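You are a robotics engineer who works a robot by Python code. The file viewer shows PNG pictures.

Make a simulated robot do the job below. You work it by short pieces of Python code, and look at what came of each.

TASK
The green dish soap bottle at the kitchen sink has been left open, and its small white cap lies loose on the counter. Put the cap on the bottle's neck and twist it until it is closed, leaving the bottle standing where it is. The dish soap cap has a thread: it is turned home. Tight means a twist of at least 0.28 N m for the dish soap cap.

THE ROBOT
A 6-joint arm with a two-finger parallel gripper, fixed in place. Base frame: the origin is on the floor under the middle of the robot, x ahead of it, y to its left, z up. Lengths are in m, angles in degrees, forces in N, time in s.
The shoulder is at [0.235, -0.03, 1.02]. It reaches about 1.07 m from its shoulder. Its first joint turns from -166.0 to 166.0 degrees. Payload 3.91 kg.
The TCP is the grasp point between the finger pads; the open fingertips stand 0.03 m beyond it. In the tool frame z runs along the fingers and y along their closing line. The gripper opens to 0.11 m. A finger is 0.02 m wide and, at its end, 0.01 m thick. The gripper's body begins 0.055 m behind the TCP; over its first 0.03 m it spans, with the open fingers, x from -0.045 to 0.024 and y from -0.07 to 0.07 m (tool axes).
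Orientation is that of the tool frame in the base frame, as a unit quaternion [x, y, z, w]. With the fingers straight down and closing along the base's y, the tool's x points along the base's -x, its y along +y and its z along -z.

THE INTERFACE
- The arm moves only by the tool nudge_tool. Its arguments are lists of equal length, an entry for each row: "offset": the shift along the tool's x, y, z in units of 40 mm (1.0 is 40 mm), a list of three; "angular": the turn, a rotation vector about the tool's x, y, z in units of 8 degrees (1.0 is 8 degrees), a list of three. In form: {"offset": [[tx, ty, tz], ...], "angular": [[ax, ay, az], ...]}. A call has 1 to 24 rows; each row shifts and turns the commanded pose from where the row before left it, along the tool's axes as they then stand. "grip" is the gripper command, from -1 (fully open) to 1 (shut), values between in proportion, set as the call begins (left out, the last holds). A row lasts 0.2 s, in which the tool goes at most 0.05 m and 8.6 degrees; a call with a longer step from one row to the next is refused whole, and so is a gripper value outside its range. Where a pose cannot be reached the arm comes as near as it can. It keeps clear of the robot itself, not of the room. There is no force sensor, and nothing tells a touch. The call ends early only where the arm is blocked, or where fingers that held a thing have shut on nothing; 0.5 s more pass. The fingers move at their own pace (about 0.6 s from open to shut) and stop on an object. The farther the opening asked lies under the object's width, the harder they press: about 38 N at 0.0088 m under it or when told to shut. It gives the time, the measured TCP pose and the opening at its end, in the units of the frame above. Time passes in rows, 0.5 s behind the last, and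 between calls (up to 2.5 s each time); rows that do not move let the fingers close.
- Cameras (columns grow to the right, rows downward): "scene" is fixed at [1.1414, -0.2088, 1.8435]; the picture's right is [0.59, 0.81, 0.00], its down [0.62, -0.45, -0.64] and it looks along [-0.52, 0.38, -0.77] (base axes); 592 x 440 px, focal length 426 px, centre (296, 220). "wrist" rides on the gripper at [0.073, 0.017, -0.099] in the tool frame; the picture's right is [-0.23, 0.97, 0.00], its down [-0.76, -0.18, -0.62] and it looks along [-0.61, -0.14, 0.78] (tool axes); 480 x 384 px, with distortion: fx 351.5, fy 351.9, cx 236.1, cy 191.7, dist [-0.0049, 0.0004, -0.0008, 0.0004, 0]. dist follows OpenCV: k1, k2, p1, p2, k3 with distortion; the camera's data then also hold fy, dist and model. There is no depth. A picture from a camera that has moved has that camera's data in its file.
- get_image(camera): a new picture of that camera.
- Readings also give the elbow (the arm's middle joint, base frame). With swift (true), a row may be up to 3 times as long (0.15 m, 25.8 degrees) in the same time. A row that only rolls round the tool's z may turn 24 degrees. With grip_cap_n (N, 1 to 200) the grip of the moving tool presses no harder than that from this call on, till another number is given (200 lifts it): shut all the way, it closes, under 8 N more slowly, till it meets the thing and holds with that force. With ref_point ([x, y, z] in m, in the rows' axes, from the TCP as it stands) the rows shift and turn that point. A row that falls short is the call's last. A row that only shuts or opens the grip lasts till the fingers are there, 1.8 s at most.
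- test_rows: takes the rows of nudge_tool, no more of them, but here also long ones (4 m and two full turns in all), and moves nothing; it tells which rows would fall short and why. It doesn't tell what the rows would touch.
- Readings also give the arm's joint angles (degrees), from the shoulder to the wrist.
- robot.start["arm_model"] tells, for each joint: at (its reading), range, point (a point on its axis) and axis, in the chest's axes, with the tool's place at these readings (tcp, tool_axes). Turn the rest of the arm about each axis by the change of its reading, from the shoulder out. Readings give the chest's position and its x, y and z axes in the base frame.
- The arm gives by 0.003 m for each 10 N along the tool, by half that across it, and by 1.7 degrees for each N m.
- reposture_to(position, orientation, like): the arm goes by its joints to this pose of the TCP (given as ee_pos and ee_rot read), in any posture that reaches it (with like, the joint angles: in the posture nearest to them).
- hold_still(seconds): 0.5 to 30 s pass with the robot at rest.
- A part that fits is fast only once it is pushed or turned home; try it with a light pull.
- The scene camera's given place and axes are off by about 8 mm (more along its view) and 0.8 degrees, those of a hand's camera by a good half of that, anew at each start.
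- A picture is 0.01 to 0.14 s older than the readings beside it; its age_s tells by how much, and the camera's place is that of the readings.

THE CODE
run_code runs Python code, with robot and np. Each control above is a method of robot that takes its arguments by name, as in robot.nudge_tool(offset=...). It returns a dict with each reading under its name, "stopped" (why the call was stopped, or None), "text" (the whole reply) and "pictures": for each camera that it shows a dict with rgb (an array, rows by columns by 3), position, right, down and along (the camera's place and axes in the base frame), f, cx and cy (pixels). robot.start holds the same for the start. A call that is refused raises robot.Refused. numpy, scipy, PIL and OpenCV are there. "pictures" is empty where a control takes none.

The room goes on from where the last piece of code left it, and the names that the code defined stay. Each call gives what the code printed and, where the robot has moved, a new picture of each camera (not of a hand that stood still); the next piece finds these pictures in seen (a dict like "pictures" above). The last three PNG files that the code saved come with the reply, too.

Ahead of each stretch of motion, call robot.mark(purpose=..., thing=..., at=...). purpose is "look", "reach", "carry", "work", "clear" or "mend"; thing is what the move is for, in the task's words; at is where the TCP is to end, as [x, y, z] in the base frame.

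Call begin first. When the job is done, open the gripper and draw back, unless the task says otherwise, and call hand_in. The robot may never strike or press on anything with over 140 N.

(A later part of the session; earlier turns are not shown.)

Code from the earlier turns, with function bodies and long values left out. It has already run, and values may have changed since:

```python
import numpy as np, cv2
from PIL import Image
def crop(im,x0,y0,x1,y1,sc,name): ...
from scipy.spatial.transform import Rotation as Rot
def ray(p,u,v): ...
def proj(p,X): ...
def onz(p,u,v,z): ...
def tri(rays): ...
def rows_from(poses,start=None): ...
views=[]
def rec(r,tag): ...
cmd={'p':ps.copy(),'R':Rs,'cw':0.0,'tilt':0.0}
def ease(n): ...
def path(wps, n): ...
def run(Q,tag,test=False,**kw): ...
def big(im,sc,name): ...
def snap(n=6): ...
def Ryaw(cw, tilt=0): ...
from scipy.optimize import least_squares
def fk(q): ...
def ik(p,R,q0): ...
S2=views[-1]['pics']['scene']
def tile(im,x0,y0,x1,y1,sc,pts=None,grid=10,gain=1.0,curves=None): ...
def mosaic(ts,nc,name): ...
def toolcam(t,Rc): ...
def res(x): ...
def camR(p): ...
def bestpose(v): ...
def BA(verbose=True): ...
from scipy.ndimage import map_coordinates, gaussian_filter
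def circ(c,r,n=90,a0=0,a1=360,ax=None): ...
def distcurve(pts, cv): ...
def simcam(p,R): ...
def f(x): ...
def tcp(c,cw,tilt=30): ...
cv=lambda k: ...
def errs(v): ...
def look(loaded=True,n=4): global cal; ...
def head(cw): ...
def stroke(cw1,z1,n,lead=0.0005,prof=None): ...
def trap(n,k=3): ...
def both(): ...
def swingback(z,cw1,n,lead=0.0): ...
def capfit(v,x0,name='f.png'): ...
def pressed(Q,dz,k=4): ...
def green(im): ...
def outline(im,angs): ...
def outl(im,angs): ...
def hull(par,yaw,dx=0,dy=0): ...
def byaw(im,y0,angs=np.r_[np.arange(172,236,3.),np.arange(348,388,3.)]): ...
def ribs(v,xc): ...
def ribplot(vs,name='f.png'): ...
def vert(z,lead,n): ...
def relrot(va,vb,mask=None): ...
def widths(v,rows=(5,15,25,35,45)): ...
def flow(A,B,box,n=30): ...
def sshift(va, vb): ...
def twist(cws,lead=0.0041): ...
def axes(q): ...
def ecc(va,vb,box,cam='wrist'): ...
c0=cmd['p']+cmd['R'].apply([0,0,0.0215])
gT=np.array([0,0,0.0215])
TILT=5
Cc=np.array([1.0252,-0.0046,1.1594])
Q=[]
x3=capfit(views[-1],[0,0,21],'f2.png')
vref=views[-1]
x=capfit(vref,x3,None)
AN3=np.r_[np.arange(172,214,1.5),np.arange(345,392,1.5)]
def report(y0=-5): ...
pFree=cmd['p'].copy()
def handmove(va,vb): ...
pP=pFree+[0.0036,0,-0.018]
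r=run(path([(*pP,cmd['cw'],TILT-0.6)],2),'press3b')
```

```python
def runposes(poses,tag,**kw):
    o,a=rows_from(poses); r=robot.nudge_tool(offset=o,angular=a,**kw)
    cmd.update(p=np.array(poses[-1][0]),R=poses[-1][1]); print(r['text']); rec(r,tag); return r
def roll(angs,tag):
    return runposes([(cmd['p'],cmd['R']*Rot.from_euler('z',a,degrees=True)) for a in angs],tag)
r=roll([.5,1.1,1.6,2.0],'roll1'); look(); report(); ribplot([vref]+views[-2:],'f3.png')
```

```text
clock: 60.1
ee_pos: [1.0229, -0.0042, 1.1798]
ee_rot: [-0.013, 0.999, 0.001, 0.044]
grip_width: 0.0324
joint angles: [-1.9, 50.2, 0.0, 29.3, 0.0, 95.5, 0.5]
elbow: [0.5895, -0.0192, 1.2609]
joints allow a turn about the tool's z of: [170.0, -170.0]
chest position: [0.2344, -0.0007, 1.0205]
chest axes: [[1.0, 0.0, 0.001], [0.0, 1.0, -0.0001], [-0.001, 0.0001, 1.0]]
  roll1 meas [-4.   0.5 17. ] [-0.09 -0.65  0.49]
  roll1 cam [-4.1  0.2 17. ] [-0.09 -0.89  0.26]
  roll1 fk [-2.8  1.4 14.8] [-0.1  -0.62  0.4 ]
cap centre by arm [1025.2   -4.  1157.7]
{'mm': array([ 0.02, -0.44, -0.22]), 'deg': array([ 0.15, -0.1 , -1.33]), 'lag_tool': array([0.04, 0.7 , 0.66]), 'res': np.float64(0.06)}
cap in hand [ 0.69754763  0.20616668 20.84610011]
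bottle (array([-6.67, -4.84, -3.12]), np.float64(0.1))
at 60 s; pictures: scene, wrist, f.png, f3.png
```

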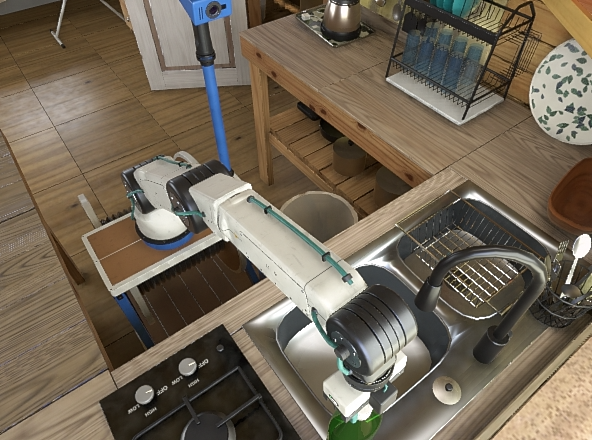

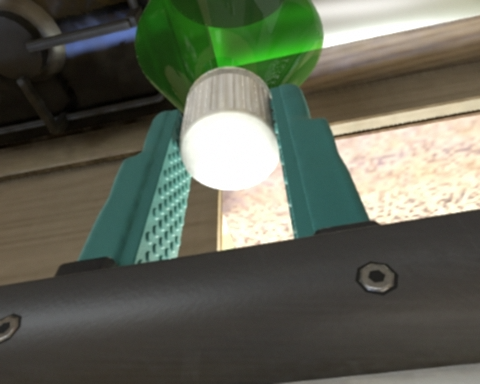

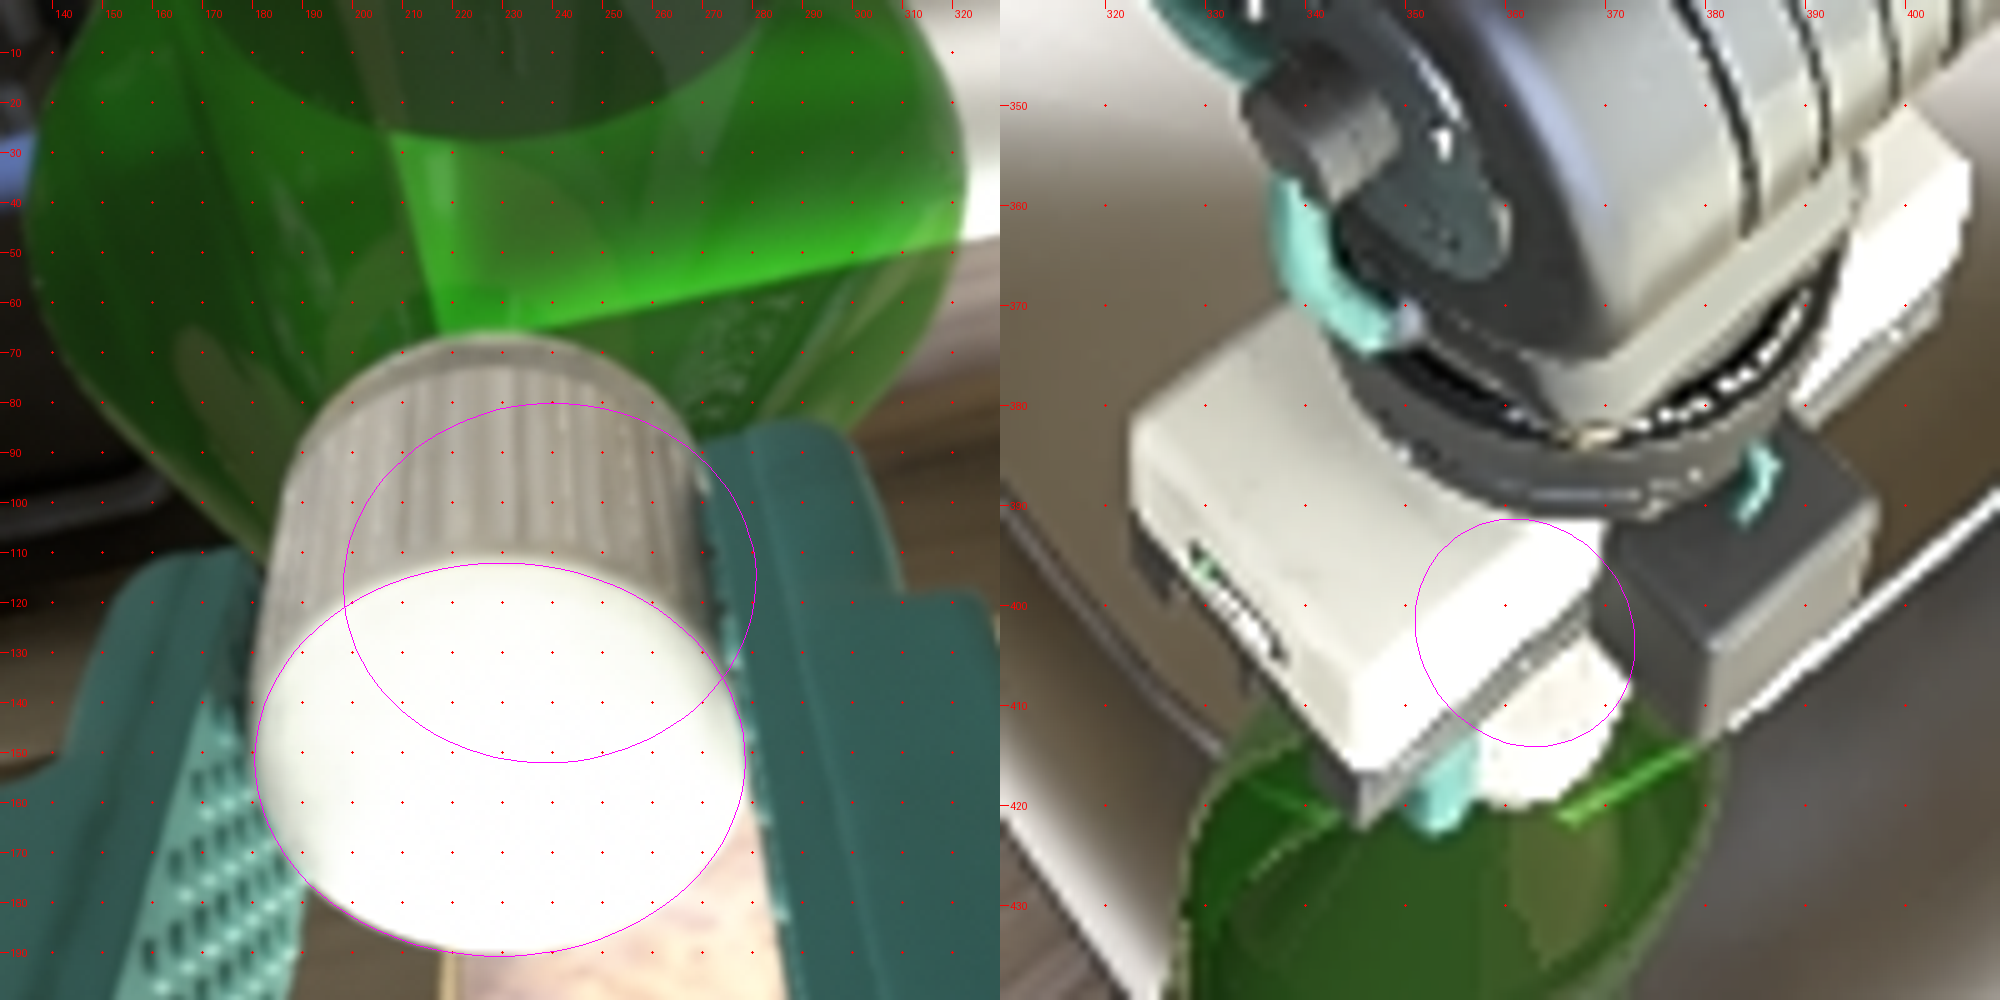

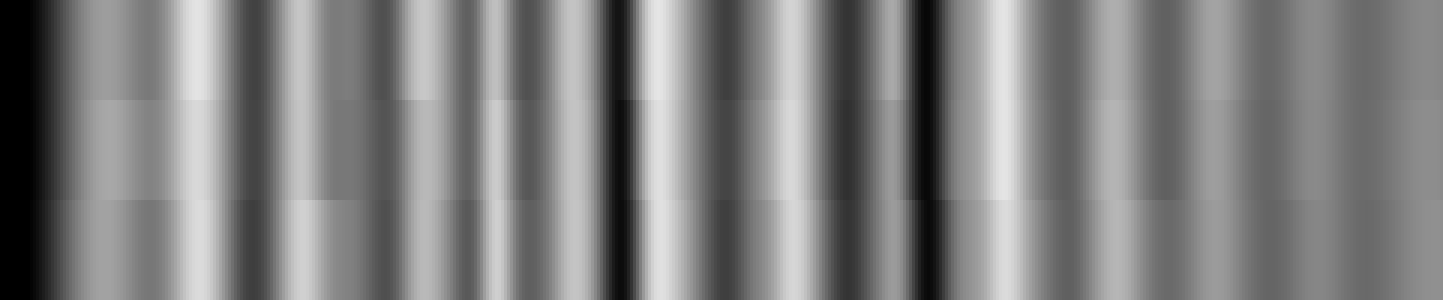

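```python
r=roll([.6,1.6,2.6,3.5,4.0],'roll2'); look(); report(); ribplot([vref]+views[-2:],'f3.png')
```

```text
clock: 61.4
ee_pos: [1.0225, -0.0041, 1.1797]
ee_rot: [0.022, 0.999, 0.001, 0.046]
grip_width: 0.0324
joint angles: [-2.0, 49.9, 0.0, 29.9, -0.3, 95.1, 4.4]
elbow: [0.5893, -0.0171, 1.2657]
joints allow a turn about the tool's z of: [160.0, -170.0]
chest position: [0.2343, -0.0007, 1.0205]
chest axes: [[1.0, 0.0001, 0.0011], [-0.0001, 1.0, 0.0], [-0.0011, 0.0, 1.0]]
  roll2 meas [-4.4  0.6 16.9] [-0.27 -0.88  0.46]
  roll2 cam [-3.5  1.5 15.7] [-0.34 -0.98  0.43]
  roll2 fk [-3.1  1.7 14.6] [-0.4  -0.72  0.54]
cap centre by arm [1025.2   -3.5 1157.1]
{'mm': array([-0.88, -1.47, -1.24]), 'deg': array([ 0.36, -0.38, -5.24]), 'lag_tool': array([-0.09,  1.  ,  0.75]), 'res': np.float64(0.16)}
cap in hand [ 0.61786836  0.23035441 20.79826814]
bottle (array([-5.45, -4.79, -3.41]), np.float64(0.1))
at 61 s; pictures: scene, wrist, f.png, f3.png
```

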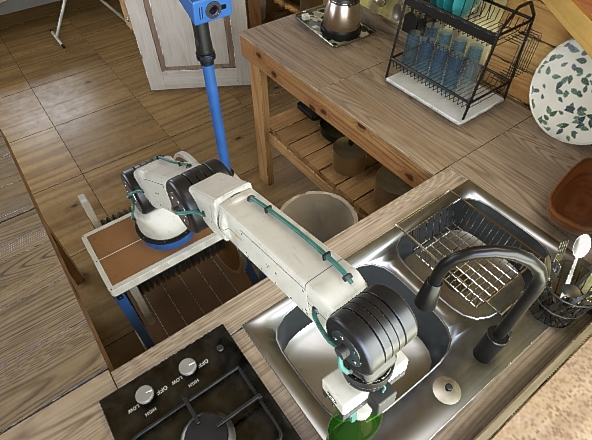

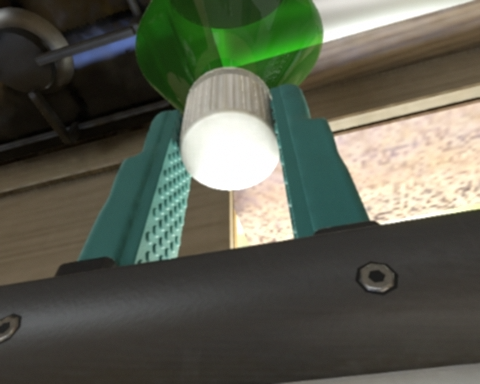

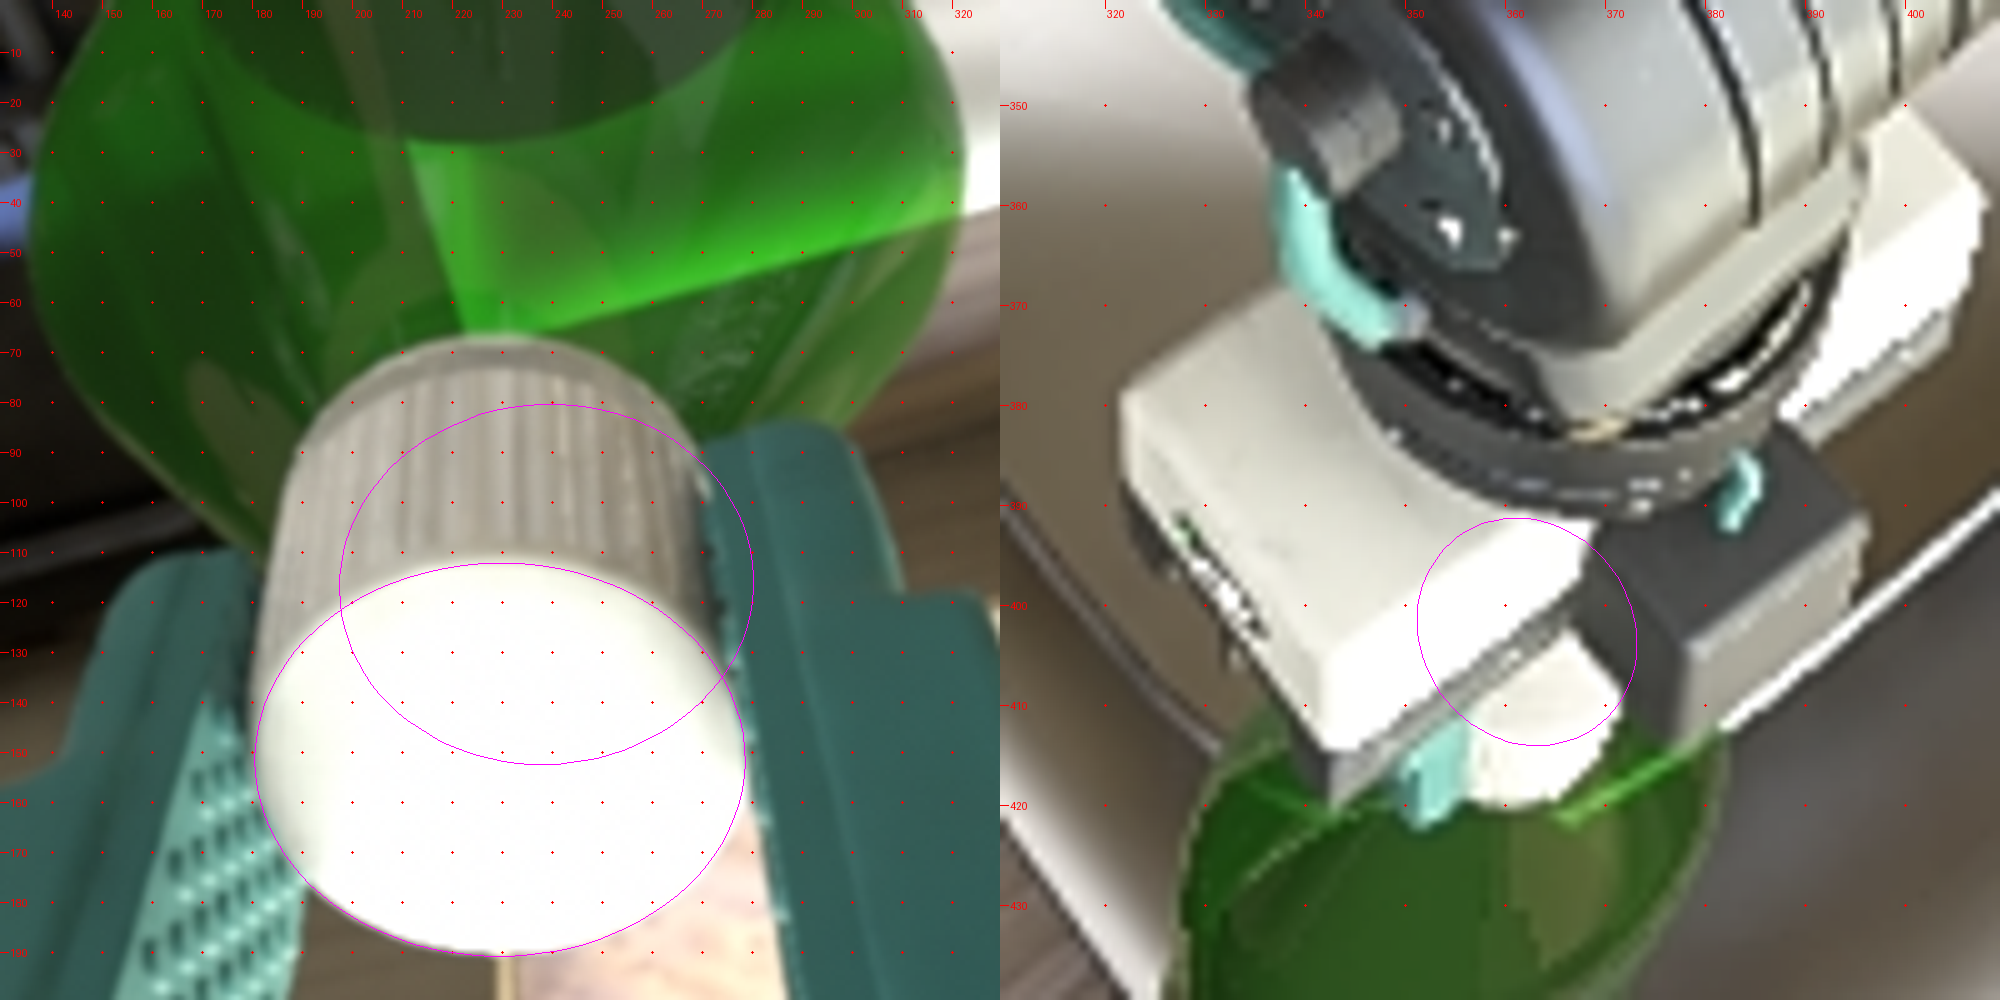

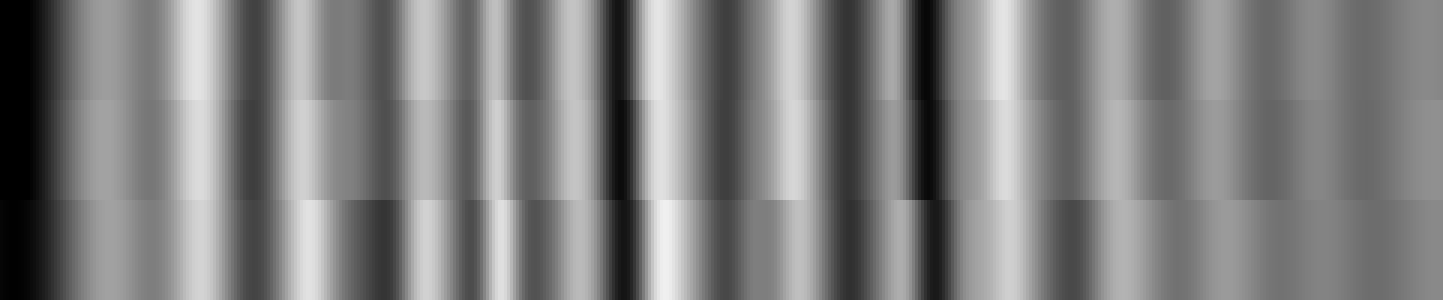

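```python
cT=np.array([0.0007,0.0,0.0208])
def vtwist(total,n,tag,dp=(0,0,0),drot=(0,0,0),pre=1):
    c0=cmd['p']+cmd['R'].apply(cT); poses=[]
    prof=np.r_[np.zeros(pre),trap(n,1)]
    for i,t in enumerate(prof):
        k=min(1,(i+1)/max(pre,1))
        R=Rot.from_rotvec(np.radians(drot)*k)*Rot.from_euler('z',-total*t,degrees=True)*cmd['R']
        poses.append((c0+np.array(dp)*k-R.apply(cT),R))
    return runposes(poses,tag)
def rep2(y0=-3):
    v=views[-1]; p_,R_=bestpose(v); p0,R0_=bestpose(vref)
    up=(R_*R0_.inv()).apply([0,0,1]); yaw=-np.degrees((R_*R0_.inv()).as_rotvec()[2])
    b=byaw(v['pics']['scene']['avg'],y0,AN3)
    a=ribs(vref,x); xc=capfit(v,x,None); c=ribs(v,xc); sh=np.arange(-16,17); cc=[np.dot(a[60:-60],np.roll(c,-k)[60:-60]) for k in sh]; slip=sh[np.argmax(cc)]*.25
    print('hand yaw',yaw.round(2),'lean toward x,y',np.degrees(up[:2]).round(2),'cap shift',((p_+R_.apply(cT)-p0-R0_.apply(cT))*1000).round(1))
    print('bottle',(b[0]-[-6.61,-4.85,-3.07]).round(2),b[1],'slip',slip,'cap in hand',xc.round(2),'=> cap on bottle',round(yaw-slip-(b[0][0]+6.61),2))
r=vtwist(8,6,'roll3',dp=(0.0007,0,-0.003),drot=(-0.2,0.25,0),pre=2); look(); rep2()
```

```text
clock: 63.3
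ee_pos: [1.023, -0.0043, 1.1794]
ee_rot: [0.09, 0.995, -0.001, 0.045]
grip_width: 0.0323
joint angles: [-2.1, 50.1, 0.0, 29.6, -0.8, 95.2, 12.3]
elbow: [0.5889, -0.015, 1.2634]
joints allow a turn about the tool's z of: [160.0, -180.0]
chest position: [0.2342, -0.0008, 1.0205]
chest axes: [[1.0, 0.0001, 0.0012], [-0.0001, 1.0, 0.0], [-0.0012, 0.0, 1.0]]
  roll3 meas [-4.7  0.2 19.6] [-0.05 -0.99  0.66]
  roll3 cam [-4.1  0.5 19.1] [-0.05 -1.22  0.6 ]
  roll3 fk [-3.2  1.1 17.1] [-0.09 -1.    0.69]
cap centre by arm [1025.7   -4.1 1157. ]
hand yaw 13.26 lean toward x,y [-0.19 -0.35] cap shift [ 0.3 -0.4 -1.1]
bottle [ 4.41  0.91 -1.45] 0.57 slip 1.0 cap in hand [ 0.52  0.27 20.65] => cap on bottle 7.85
at 63 s; pictures: scene, wrist, f.png
```

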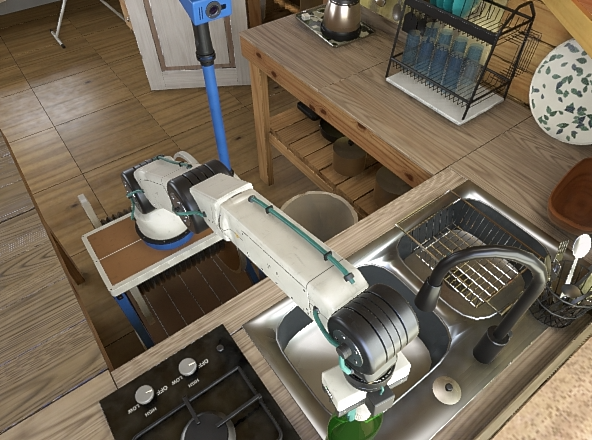

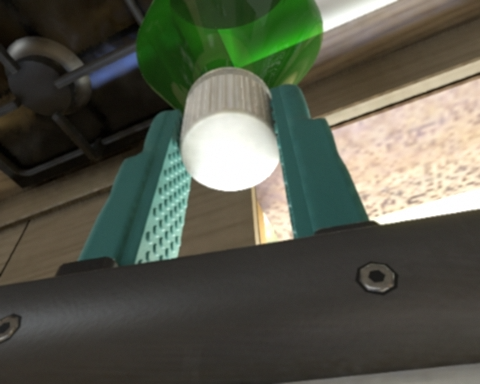

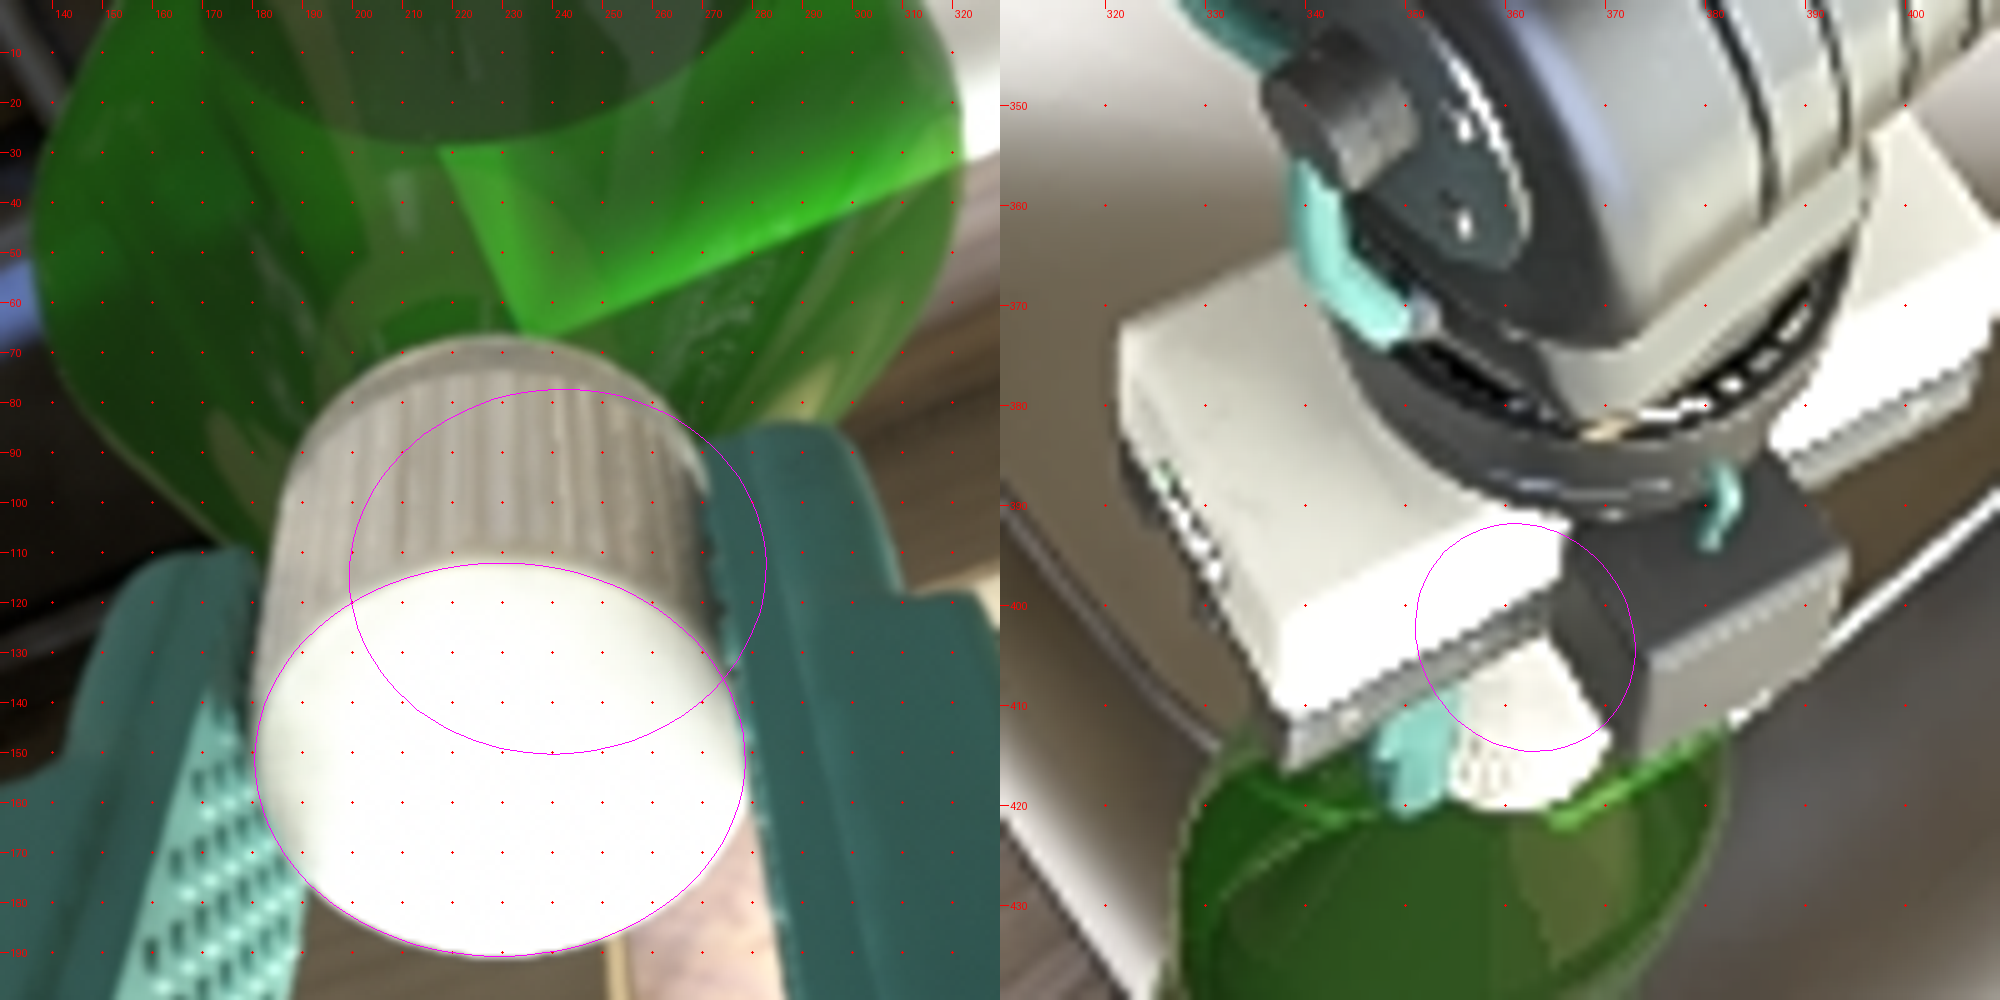

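```python
AN3=np.r_[np.arange(172,200,1.),np.arange(348,392,1.5)]
print(byaw(vref['pics']['scene']['avg'],-6,AN3)); rep2()
r=vtwist(6,5,'roll4',dp=(0.0002,0.0005,-0.0005),drot=(-0.2,0.15,0),pre=0); look(); rep2(0)
```

```text
(array([-6.83, -4.66, -3.36]), np.float64(0.11))
hand yaw 13.26 lean toward x,y [-0.19 -0.35] cap shift [ 0.3 -0.4 -1.1]
bottle [ 4.55  0.67 -0.96] 0.11 slip 1.0 cap in hand [ 0.52  0.27 20.65] => cap on bottle 7.71
clock: 64.5
ee_pos: [1.0246, -0.0031, 1.1787]
ee_rot: [0.141, 0.989, -0.005, 0.043]
grip_width: 0.0324
joint angles: [-2.3, 50.9, 0.0, 28.0, -1.4, 96.3, 18.4]
elbow: [0.5977, -0.0145, 1.2601]
joints allow a turn about the tool's z of: [150.0, -190.0]
chest position: [0.2342, -0.0008, 1.0205]
chest axes: [[1.0, 0.0001, 0.0012], [-0.0001, 1.0, 0.0], [-0.0012, 0.0, 1.0]]
  roll4 meas [-3.4  0.7 19.4] [-0.11 -0.88  0.76]
  roll4 cam [-3.9  0.  19.3] [-0.09 -1.07  0.71]
  roll4 fk [-2.9  1.1 18.3] [-0.04 -0.95  0.68]
cap centre by arm [1026.4   -3.7 1156.9]
hand yaw 19.19 lean toward x,y [ 0.01 -0.22] cap shift [ 1.1  0.1 -1.2]
bottle [9.74 0.54 0.67] 0.12 slip 1.25 cap in hand [ 0.49  0.21 20.59] => cap on bottle 8.2
at 65 s; pictures: scene, wrist, f.png
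```

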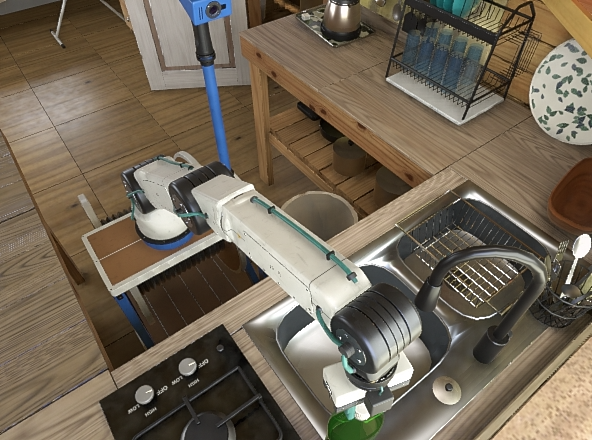

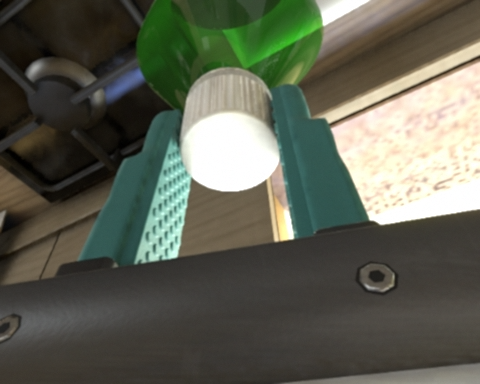

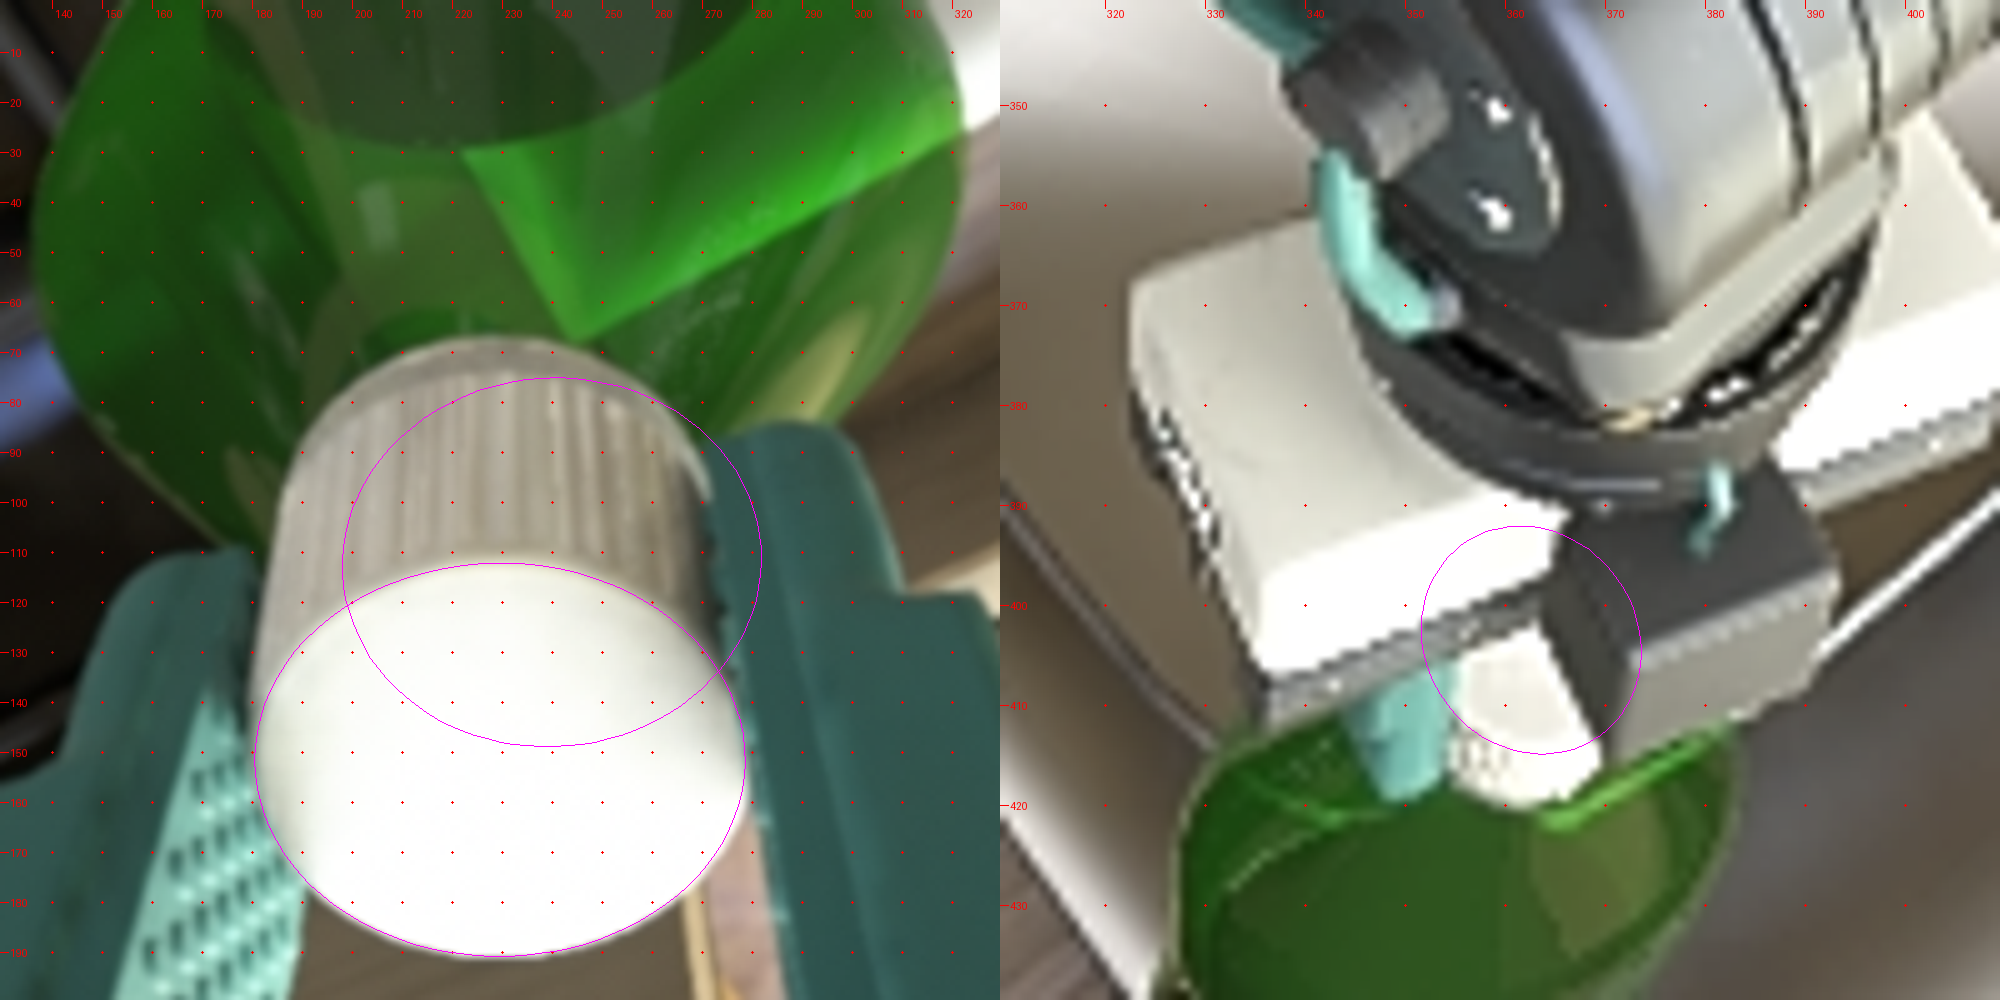

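```python
r=vtwist(6,5,'roll5',dp=(0.0004,0.0002,-0.004),drot=(-0.15,0.15,0),pre=2); look(); rep2(5)
```

```text
clock: 66.2
ee_pos: [1.0235, -0.0029, 1.1785]
ee_rot: [0.192, 0.98, -0.006, 0.045]
grip_width: 0.0324
joint angles: [-2.5, 50.8, 0.0, 28.5, -2.0, 96.0, 24.3]
elbow: [0.5943, -0.0111, 1.2597]
joints allow a turn about the tool's z of: [140.0, -190.0]
chest position: [0.234, -0.0008, 1.0206]
chest axes: [[1.0, 0.0, 0.0015], [0.0, 1.0, 0.0], [-0.0015, 0.0, 1.0]]
  roll5 meas [-5.   0.6 23.2] [ 0.03 -1.31  0.83]
  roll5 cam [-5.3  0.8 21.2] [-0.18 -1.35  0.81]
  roll5 fk [-3.3  1.4 20.1] [-0.09 -1.16  0.9 ]
cap centre by arm [1025.8   -3.3 1155.4]
hand yaw 25.06 lean toward x,y [-0.18 -0.17] cap shift [ 0.4  0.6 -2.7]
bottle [10.37  0.36  0.86] 0.14 slip 3.0 cap in hand [ 0.39  0.23 19.69] => cap on bottle 11.69
at 66 s; pictures: scene, wrist, f.png
```

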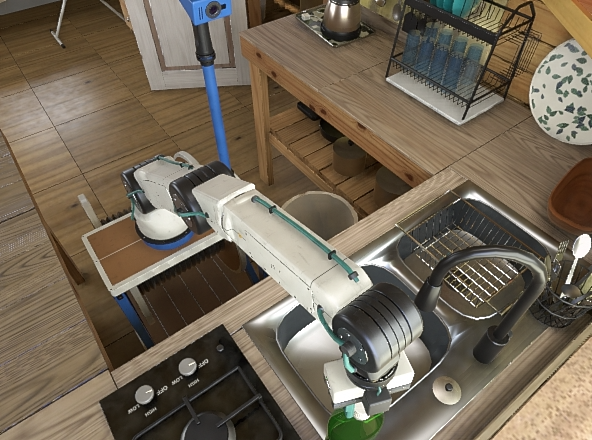

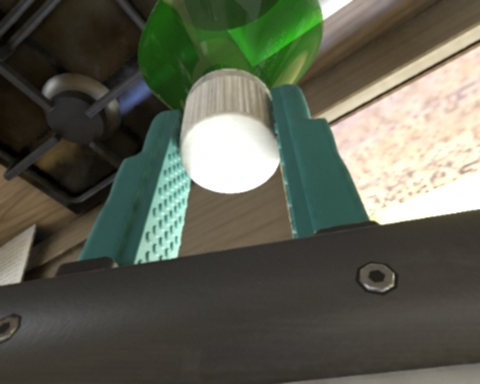

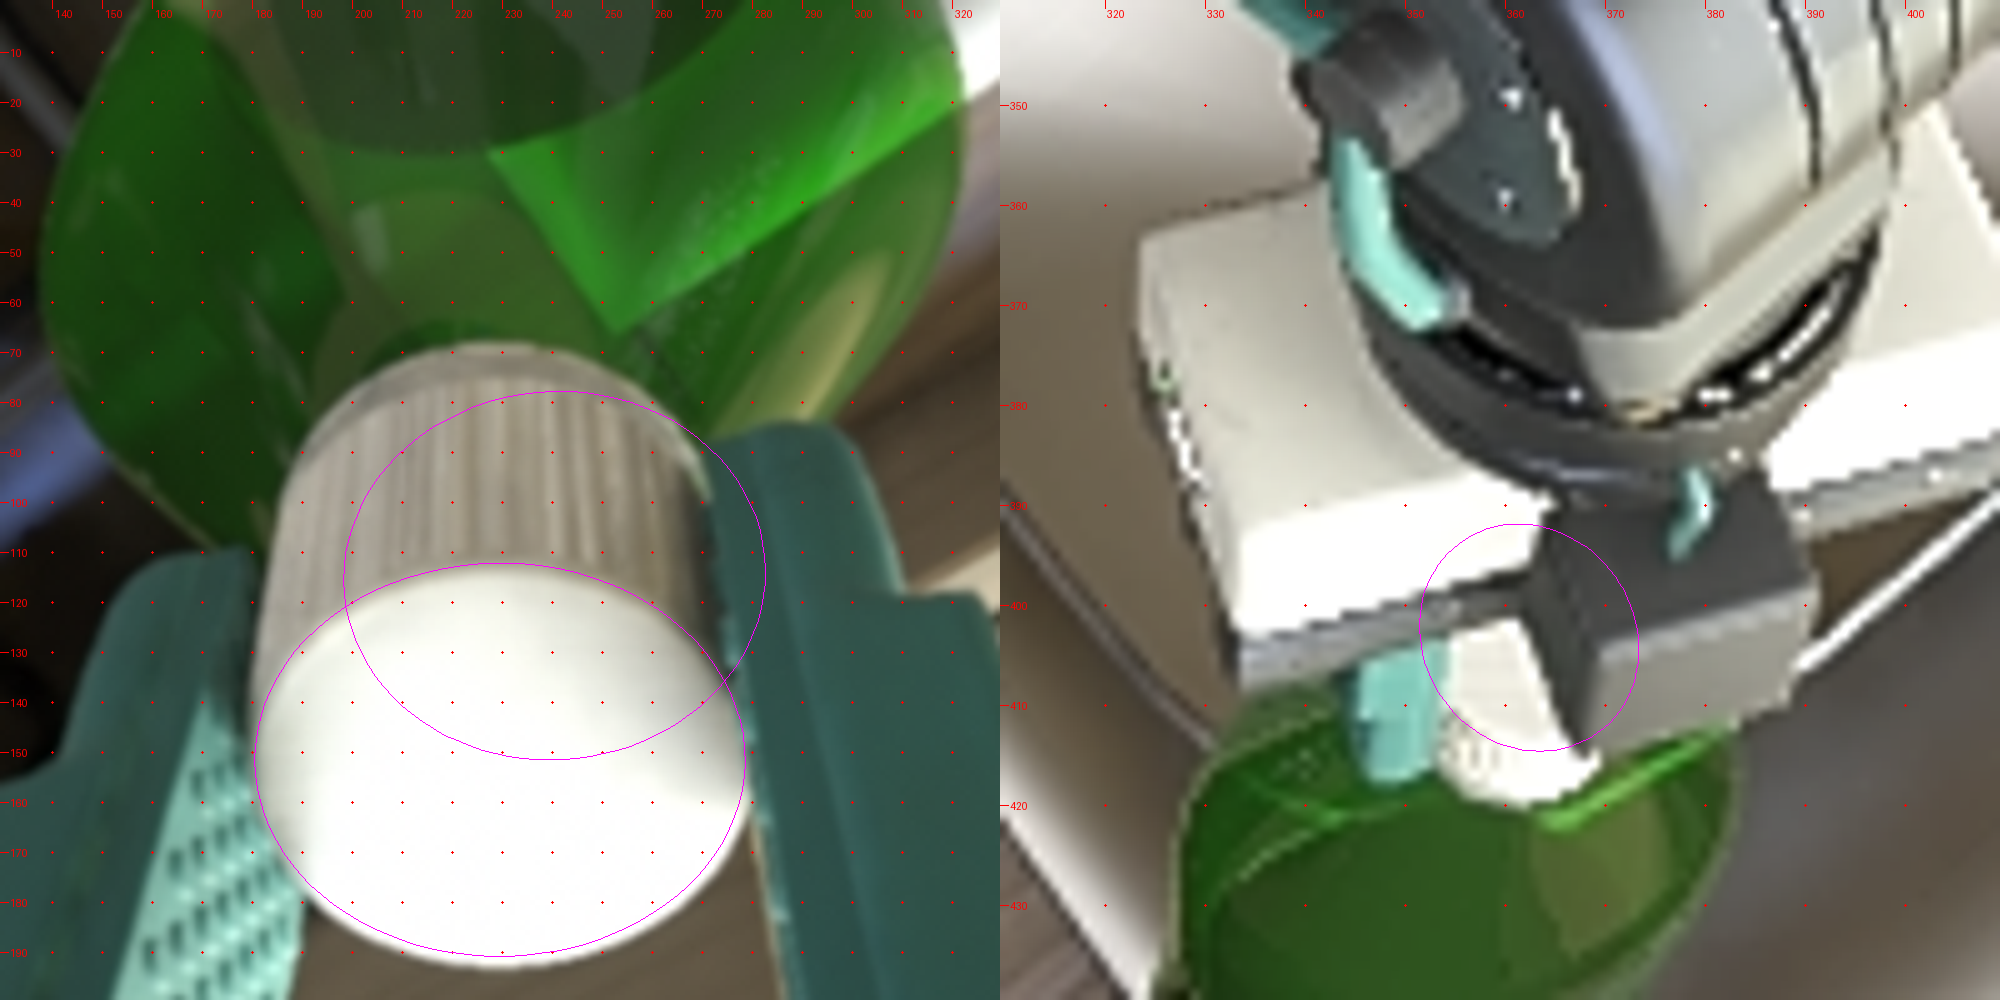

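```python
cN=vref['cp']+vref['cR'].apply(cT)+[0.0005,0.0007,-0.0012]
RN=Rot.from_euler('z',-25.3,degrees=True)*vref['cR']
def goto(c1,R1,n,tag,test=False,**kw):
    c0=cmd['p']+cmd['R'].apply(cT); rv=(R1*cmd['R'].inv()).as_rotvec(); poses=[]
    for t in ease(n):
        R=Rot.from_rotvec(rv*t)*cmd['R']; poses.append((c0+(c1-c0)*t-R.apply(cT),R))
    if test:
        o,a=rows_from(poses); return robot.test_rows(offset=o,angular=a)['text']
    return runposes(poses,tag,**kw)
t=goto(cN+[0,0,0.003],RN,7,'',test=True); print(t)
if 'every row' in t:
    robot.mark(purpose='work',thing='dish soap cap',at=(cN+[0,0,0.003]-RN.apply(cT)).tolist())
    r=goto(cN+[0,0,0.003],RN,7,'pull'); look(); rep2(5)
```

```text
every row is in reach
clock: 67.9
ee_pos: [1.0235, -0.0027, 1.1796]
ee_rot: [0.196, 0.98, -0.007, 0.041]
grip_width: 0.0323
joint angles: [-2.5, 50.9, 0.0, 27.9, -1.9, 96.9, 24.7]
elbow: [0.5965, -0.0133, 1.2581]
joints allow a turn about the tool's z of: [140.0, -190.0]
chest position: [0.2354, 0.0002, 1.0195]
chest axes: [[1.0, -0.0001, -0.0003], [0.0001, 1.0, 0.0], [0.0003, 0.0, 1.0]]
  pull meas [-0.4  0.8 -3. ] [ 0.21  0.17 -0.31]
  pull cam [-1.8  1.  -4.7] [ 0.11  0.11 -0.32]
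  pull fk [-0.8  1.7 -4.4] [ 0.21  0.24 -0.19]
cap centre by arm [1024.6   -3.  1157.2]
hand yaw 25.5 lean toward x,y [ 0.26 -0.25] cap shift [-0.8  0.9 -0.9]
bottle [10.94 -0.38  0.26] 0.09 slip 3.5 cap in hand [ 0.42  0.24 19.51] => cap on bottle 11.06
at 68 s; pictures: scene, wrist, f.png
```

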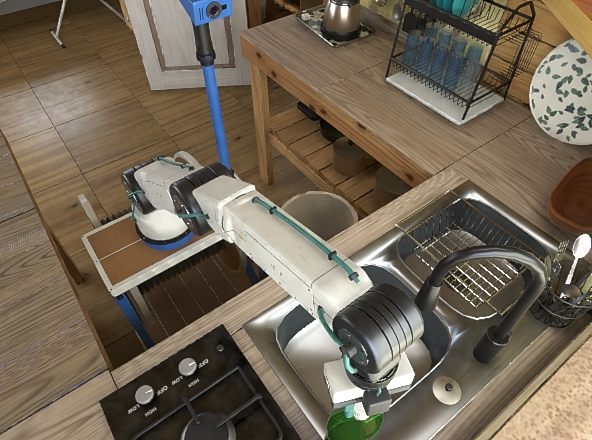

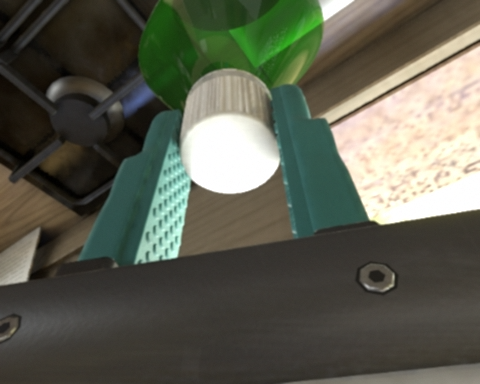

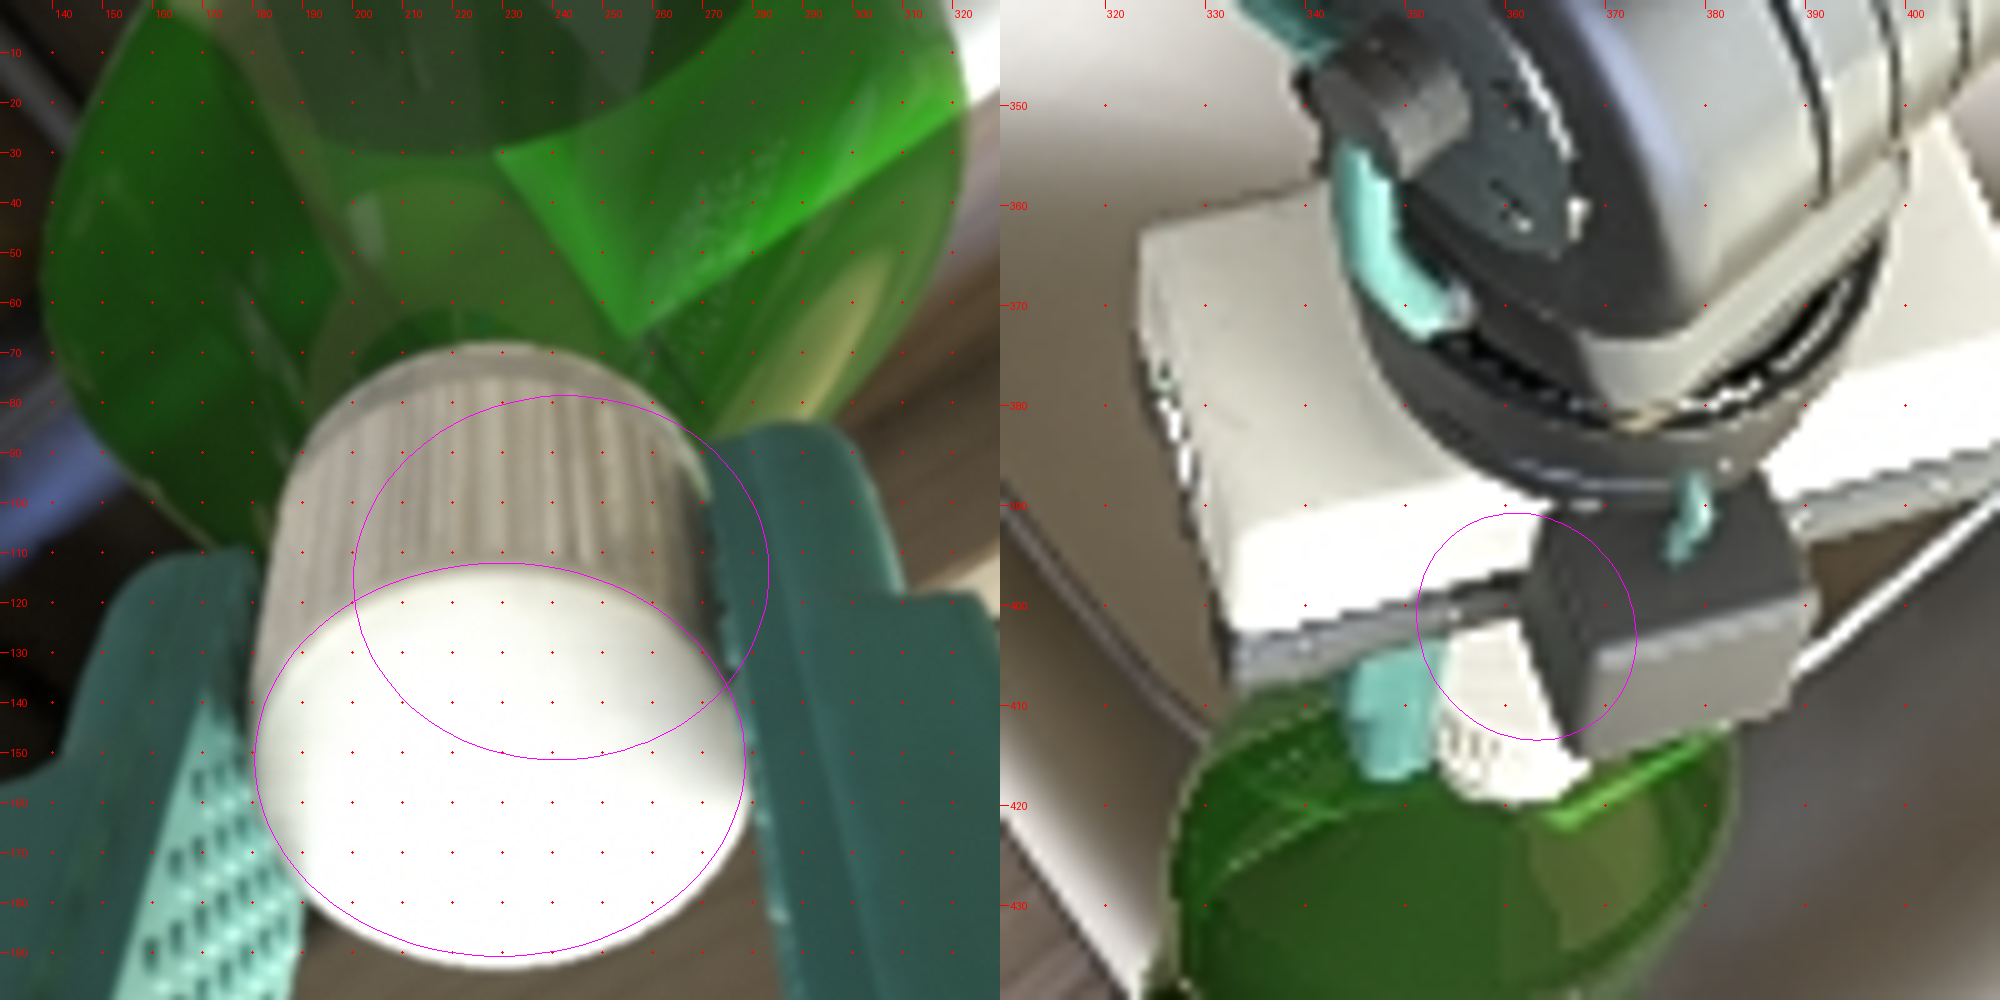

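```python
robot.mark(purpose='clear',thing='dish soap cap',at=[0.80,0.04,1.27])
r=goto(cN+[0.0003,0,0.0012],RN,2,'setdown')
r=robot.nudge_tool(offset=[[0,0,0]],angular=[[0,0,0]],grip=-1); print(r['grip_width'])
cmd['cw']=22.3; cmd['tilt']=5
Q=path([(0.975,0.014,1.20,18,10),(0.80,0.04,1.27,8,24)],12); run(Q,'',test=True)
r=run(Q,'clear'); views[-1]['pics'],_=snap(5)
Sf=views[-1]['pics']['scene'];Wf=views[-1]['pics']['wrist']
print('bottle',byaw(Sf['avg'],4))
mosaic([tile(S2['rgb'],310,370,410,440,9),tile(Sf['rgb'],310,370,410,440,9)],2,'f.png')
Image.fromarray(Wf['rgb'][::-1,::-1]).resize((1440,1152),Image.LANCZOS).save('f2.png')
```

```text
clock: 69.3
ee_pos: [1.0232, -0.0027, 1.1795]
ee_rot: [0.196, 0.98, -0.007, 0.041]
grip_width: 0.0323
joint angles: [-2.5, 50.7, 0.0, 28.1, -1.9, 96.7, 24.7]
elbow: [0.5951, -0.0129, 1.2595]
joints allow a turn about the tool's z of: [140.0, -190.0]
chest position: [0.2353, 0.0002, 1.0195]
chest axes: [[1.0, 0.0, -0.0003], [0.0, 1.0, 0.0], [0.0003, 0.0, 1.0]]
0.1101
max step 32.014594683192826 mm 3.1038283914263607 deg
every row is in reach
max step 32.014594683192826 mm 3.1038283914263607 deg
clock: 73.7
ee_pos: [0.7986, 0.042, 1.2669]
ee_rot: [0.069, 0.976, -0.015, 0.206]
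grip_width: 0.1101
joint angles: [-9.8, 2.1, 0.0, 92.5, -8.1, 62.7, 20.2]
elbow: [0.2903, -0.0197, 1.4449]
joints allow a turn about the tool's z of: [150.0, -190.0]
chest position: [0.2352, 0.0002, 1.0195]
chest axes: [[1.0, 0.0, -0.0001], [0.0, 1.0, 0.0], [0.0001, 0.0, 1.0]]
err mm [-1.4  2.  -3.1] deg(base) [-0.03  0.17 -0.1 ]
bottle (array([ 4.36, -5.97, -2.48]), np.float64(0.11))
at 74 s; pictures: scene, wrist, f.png, f2.png
```

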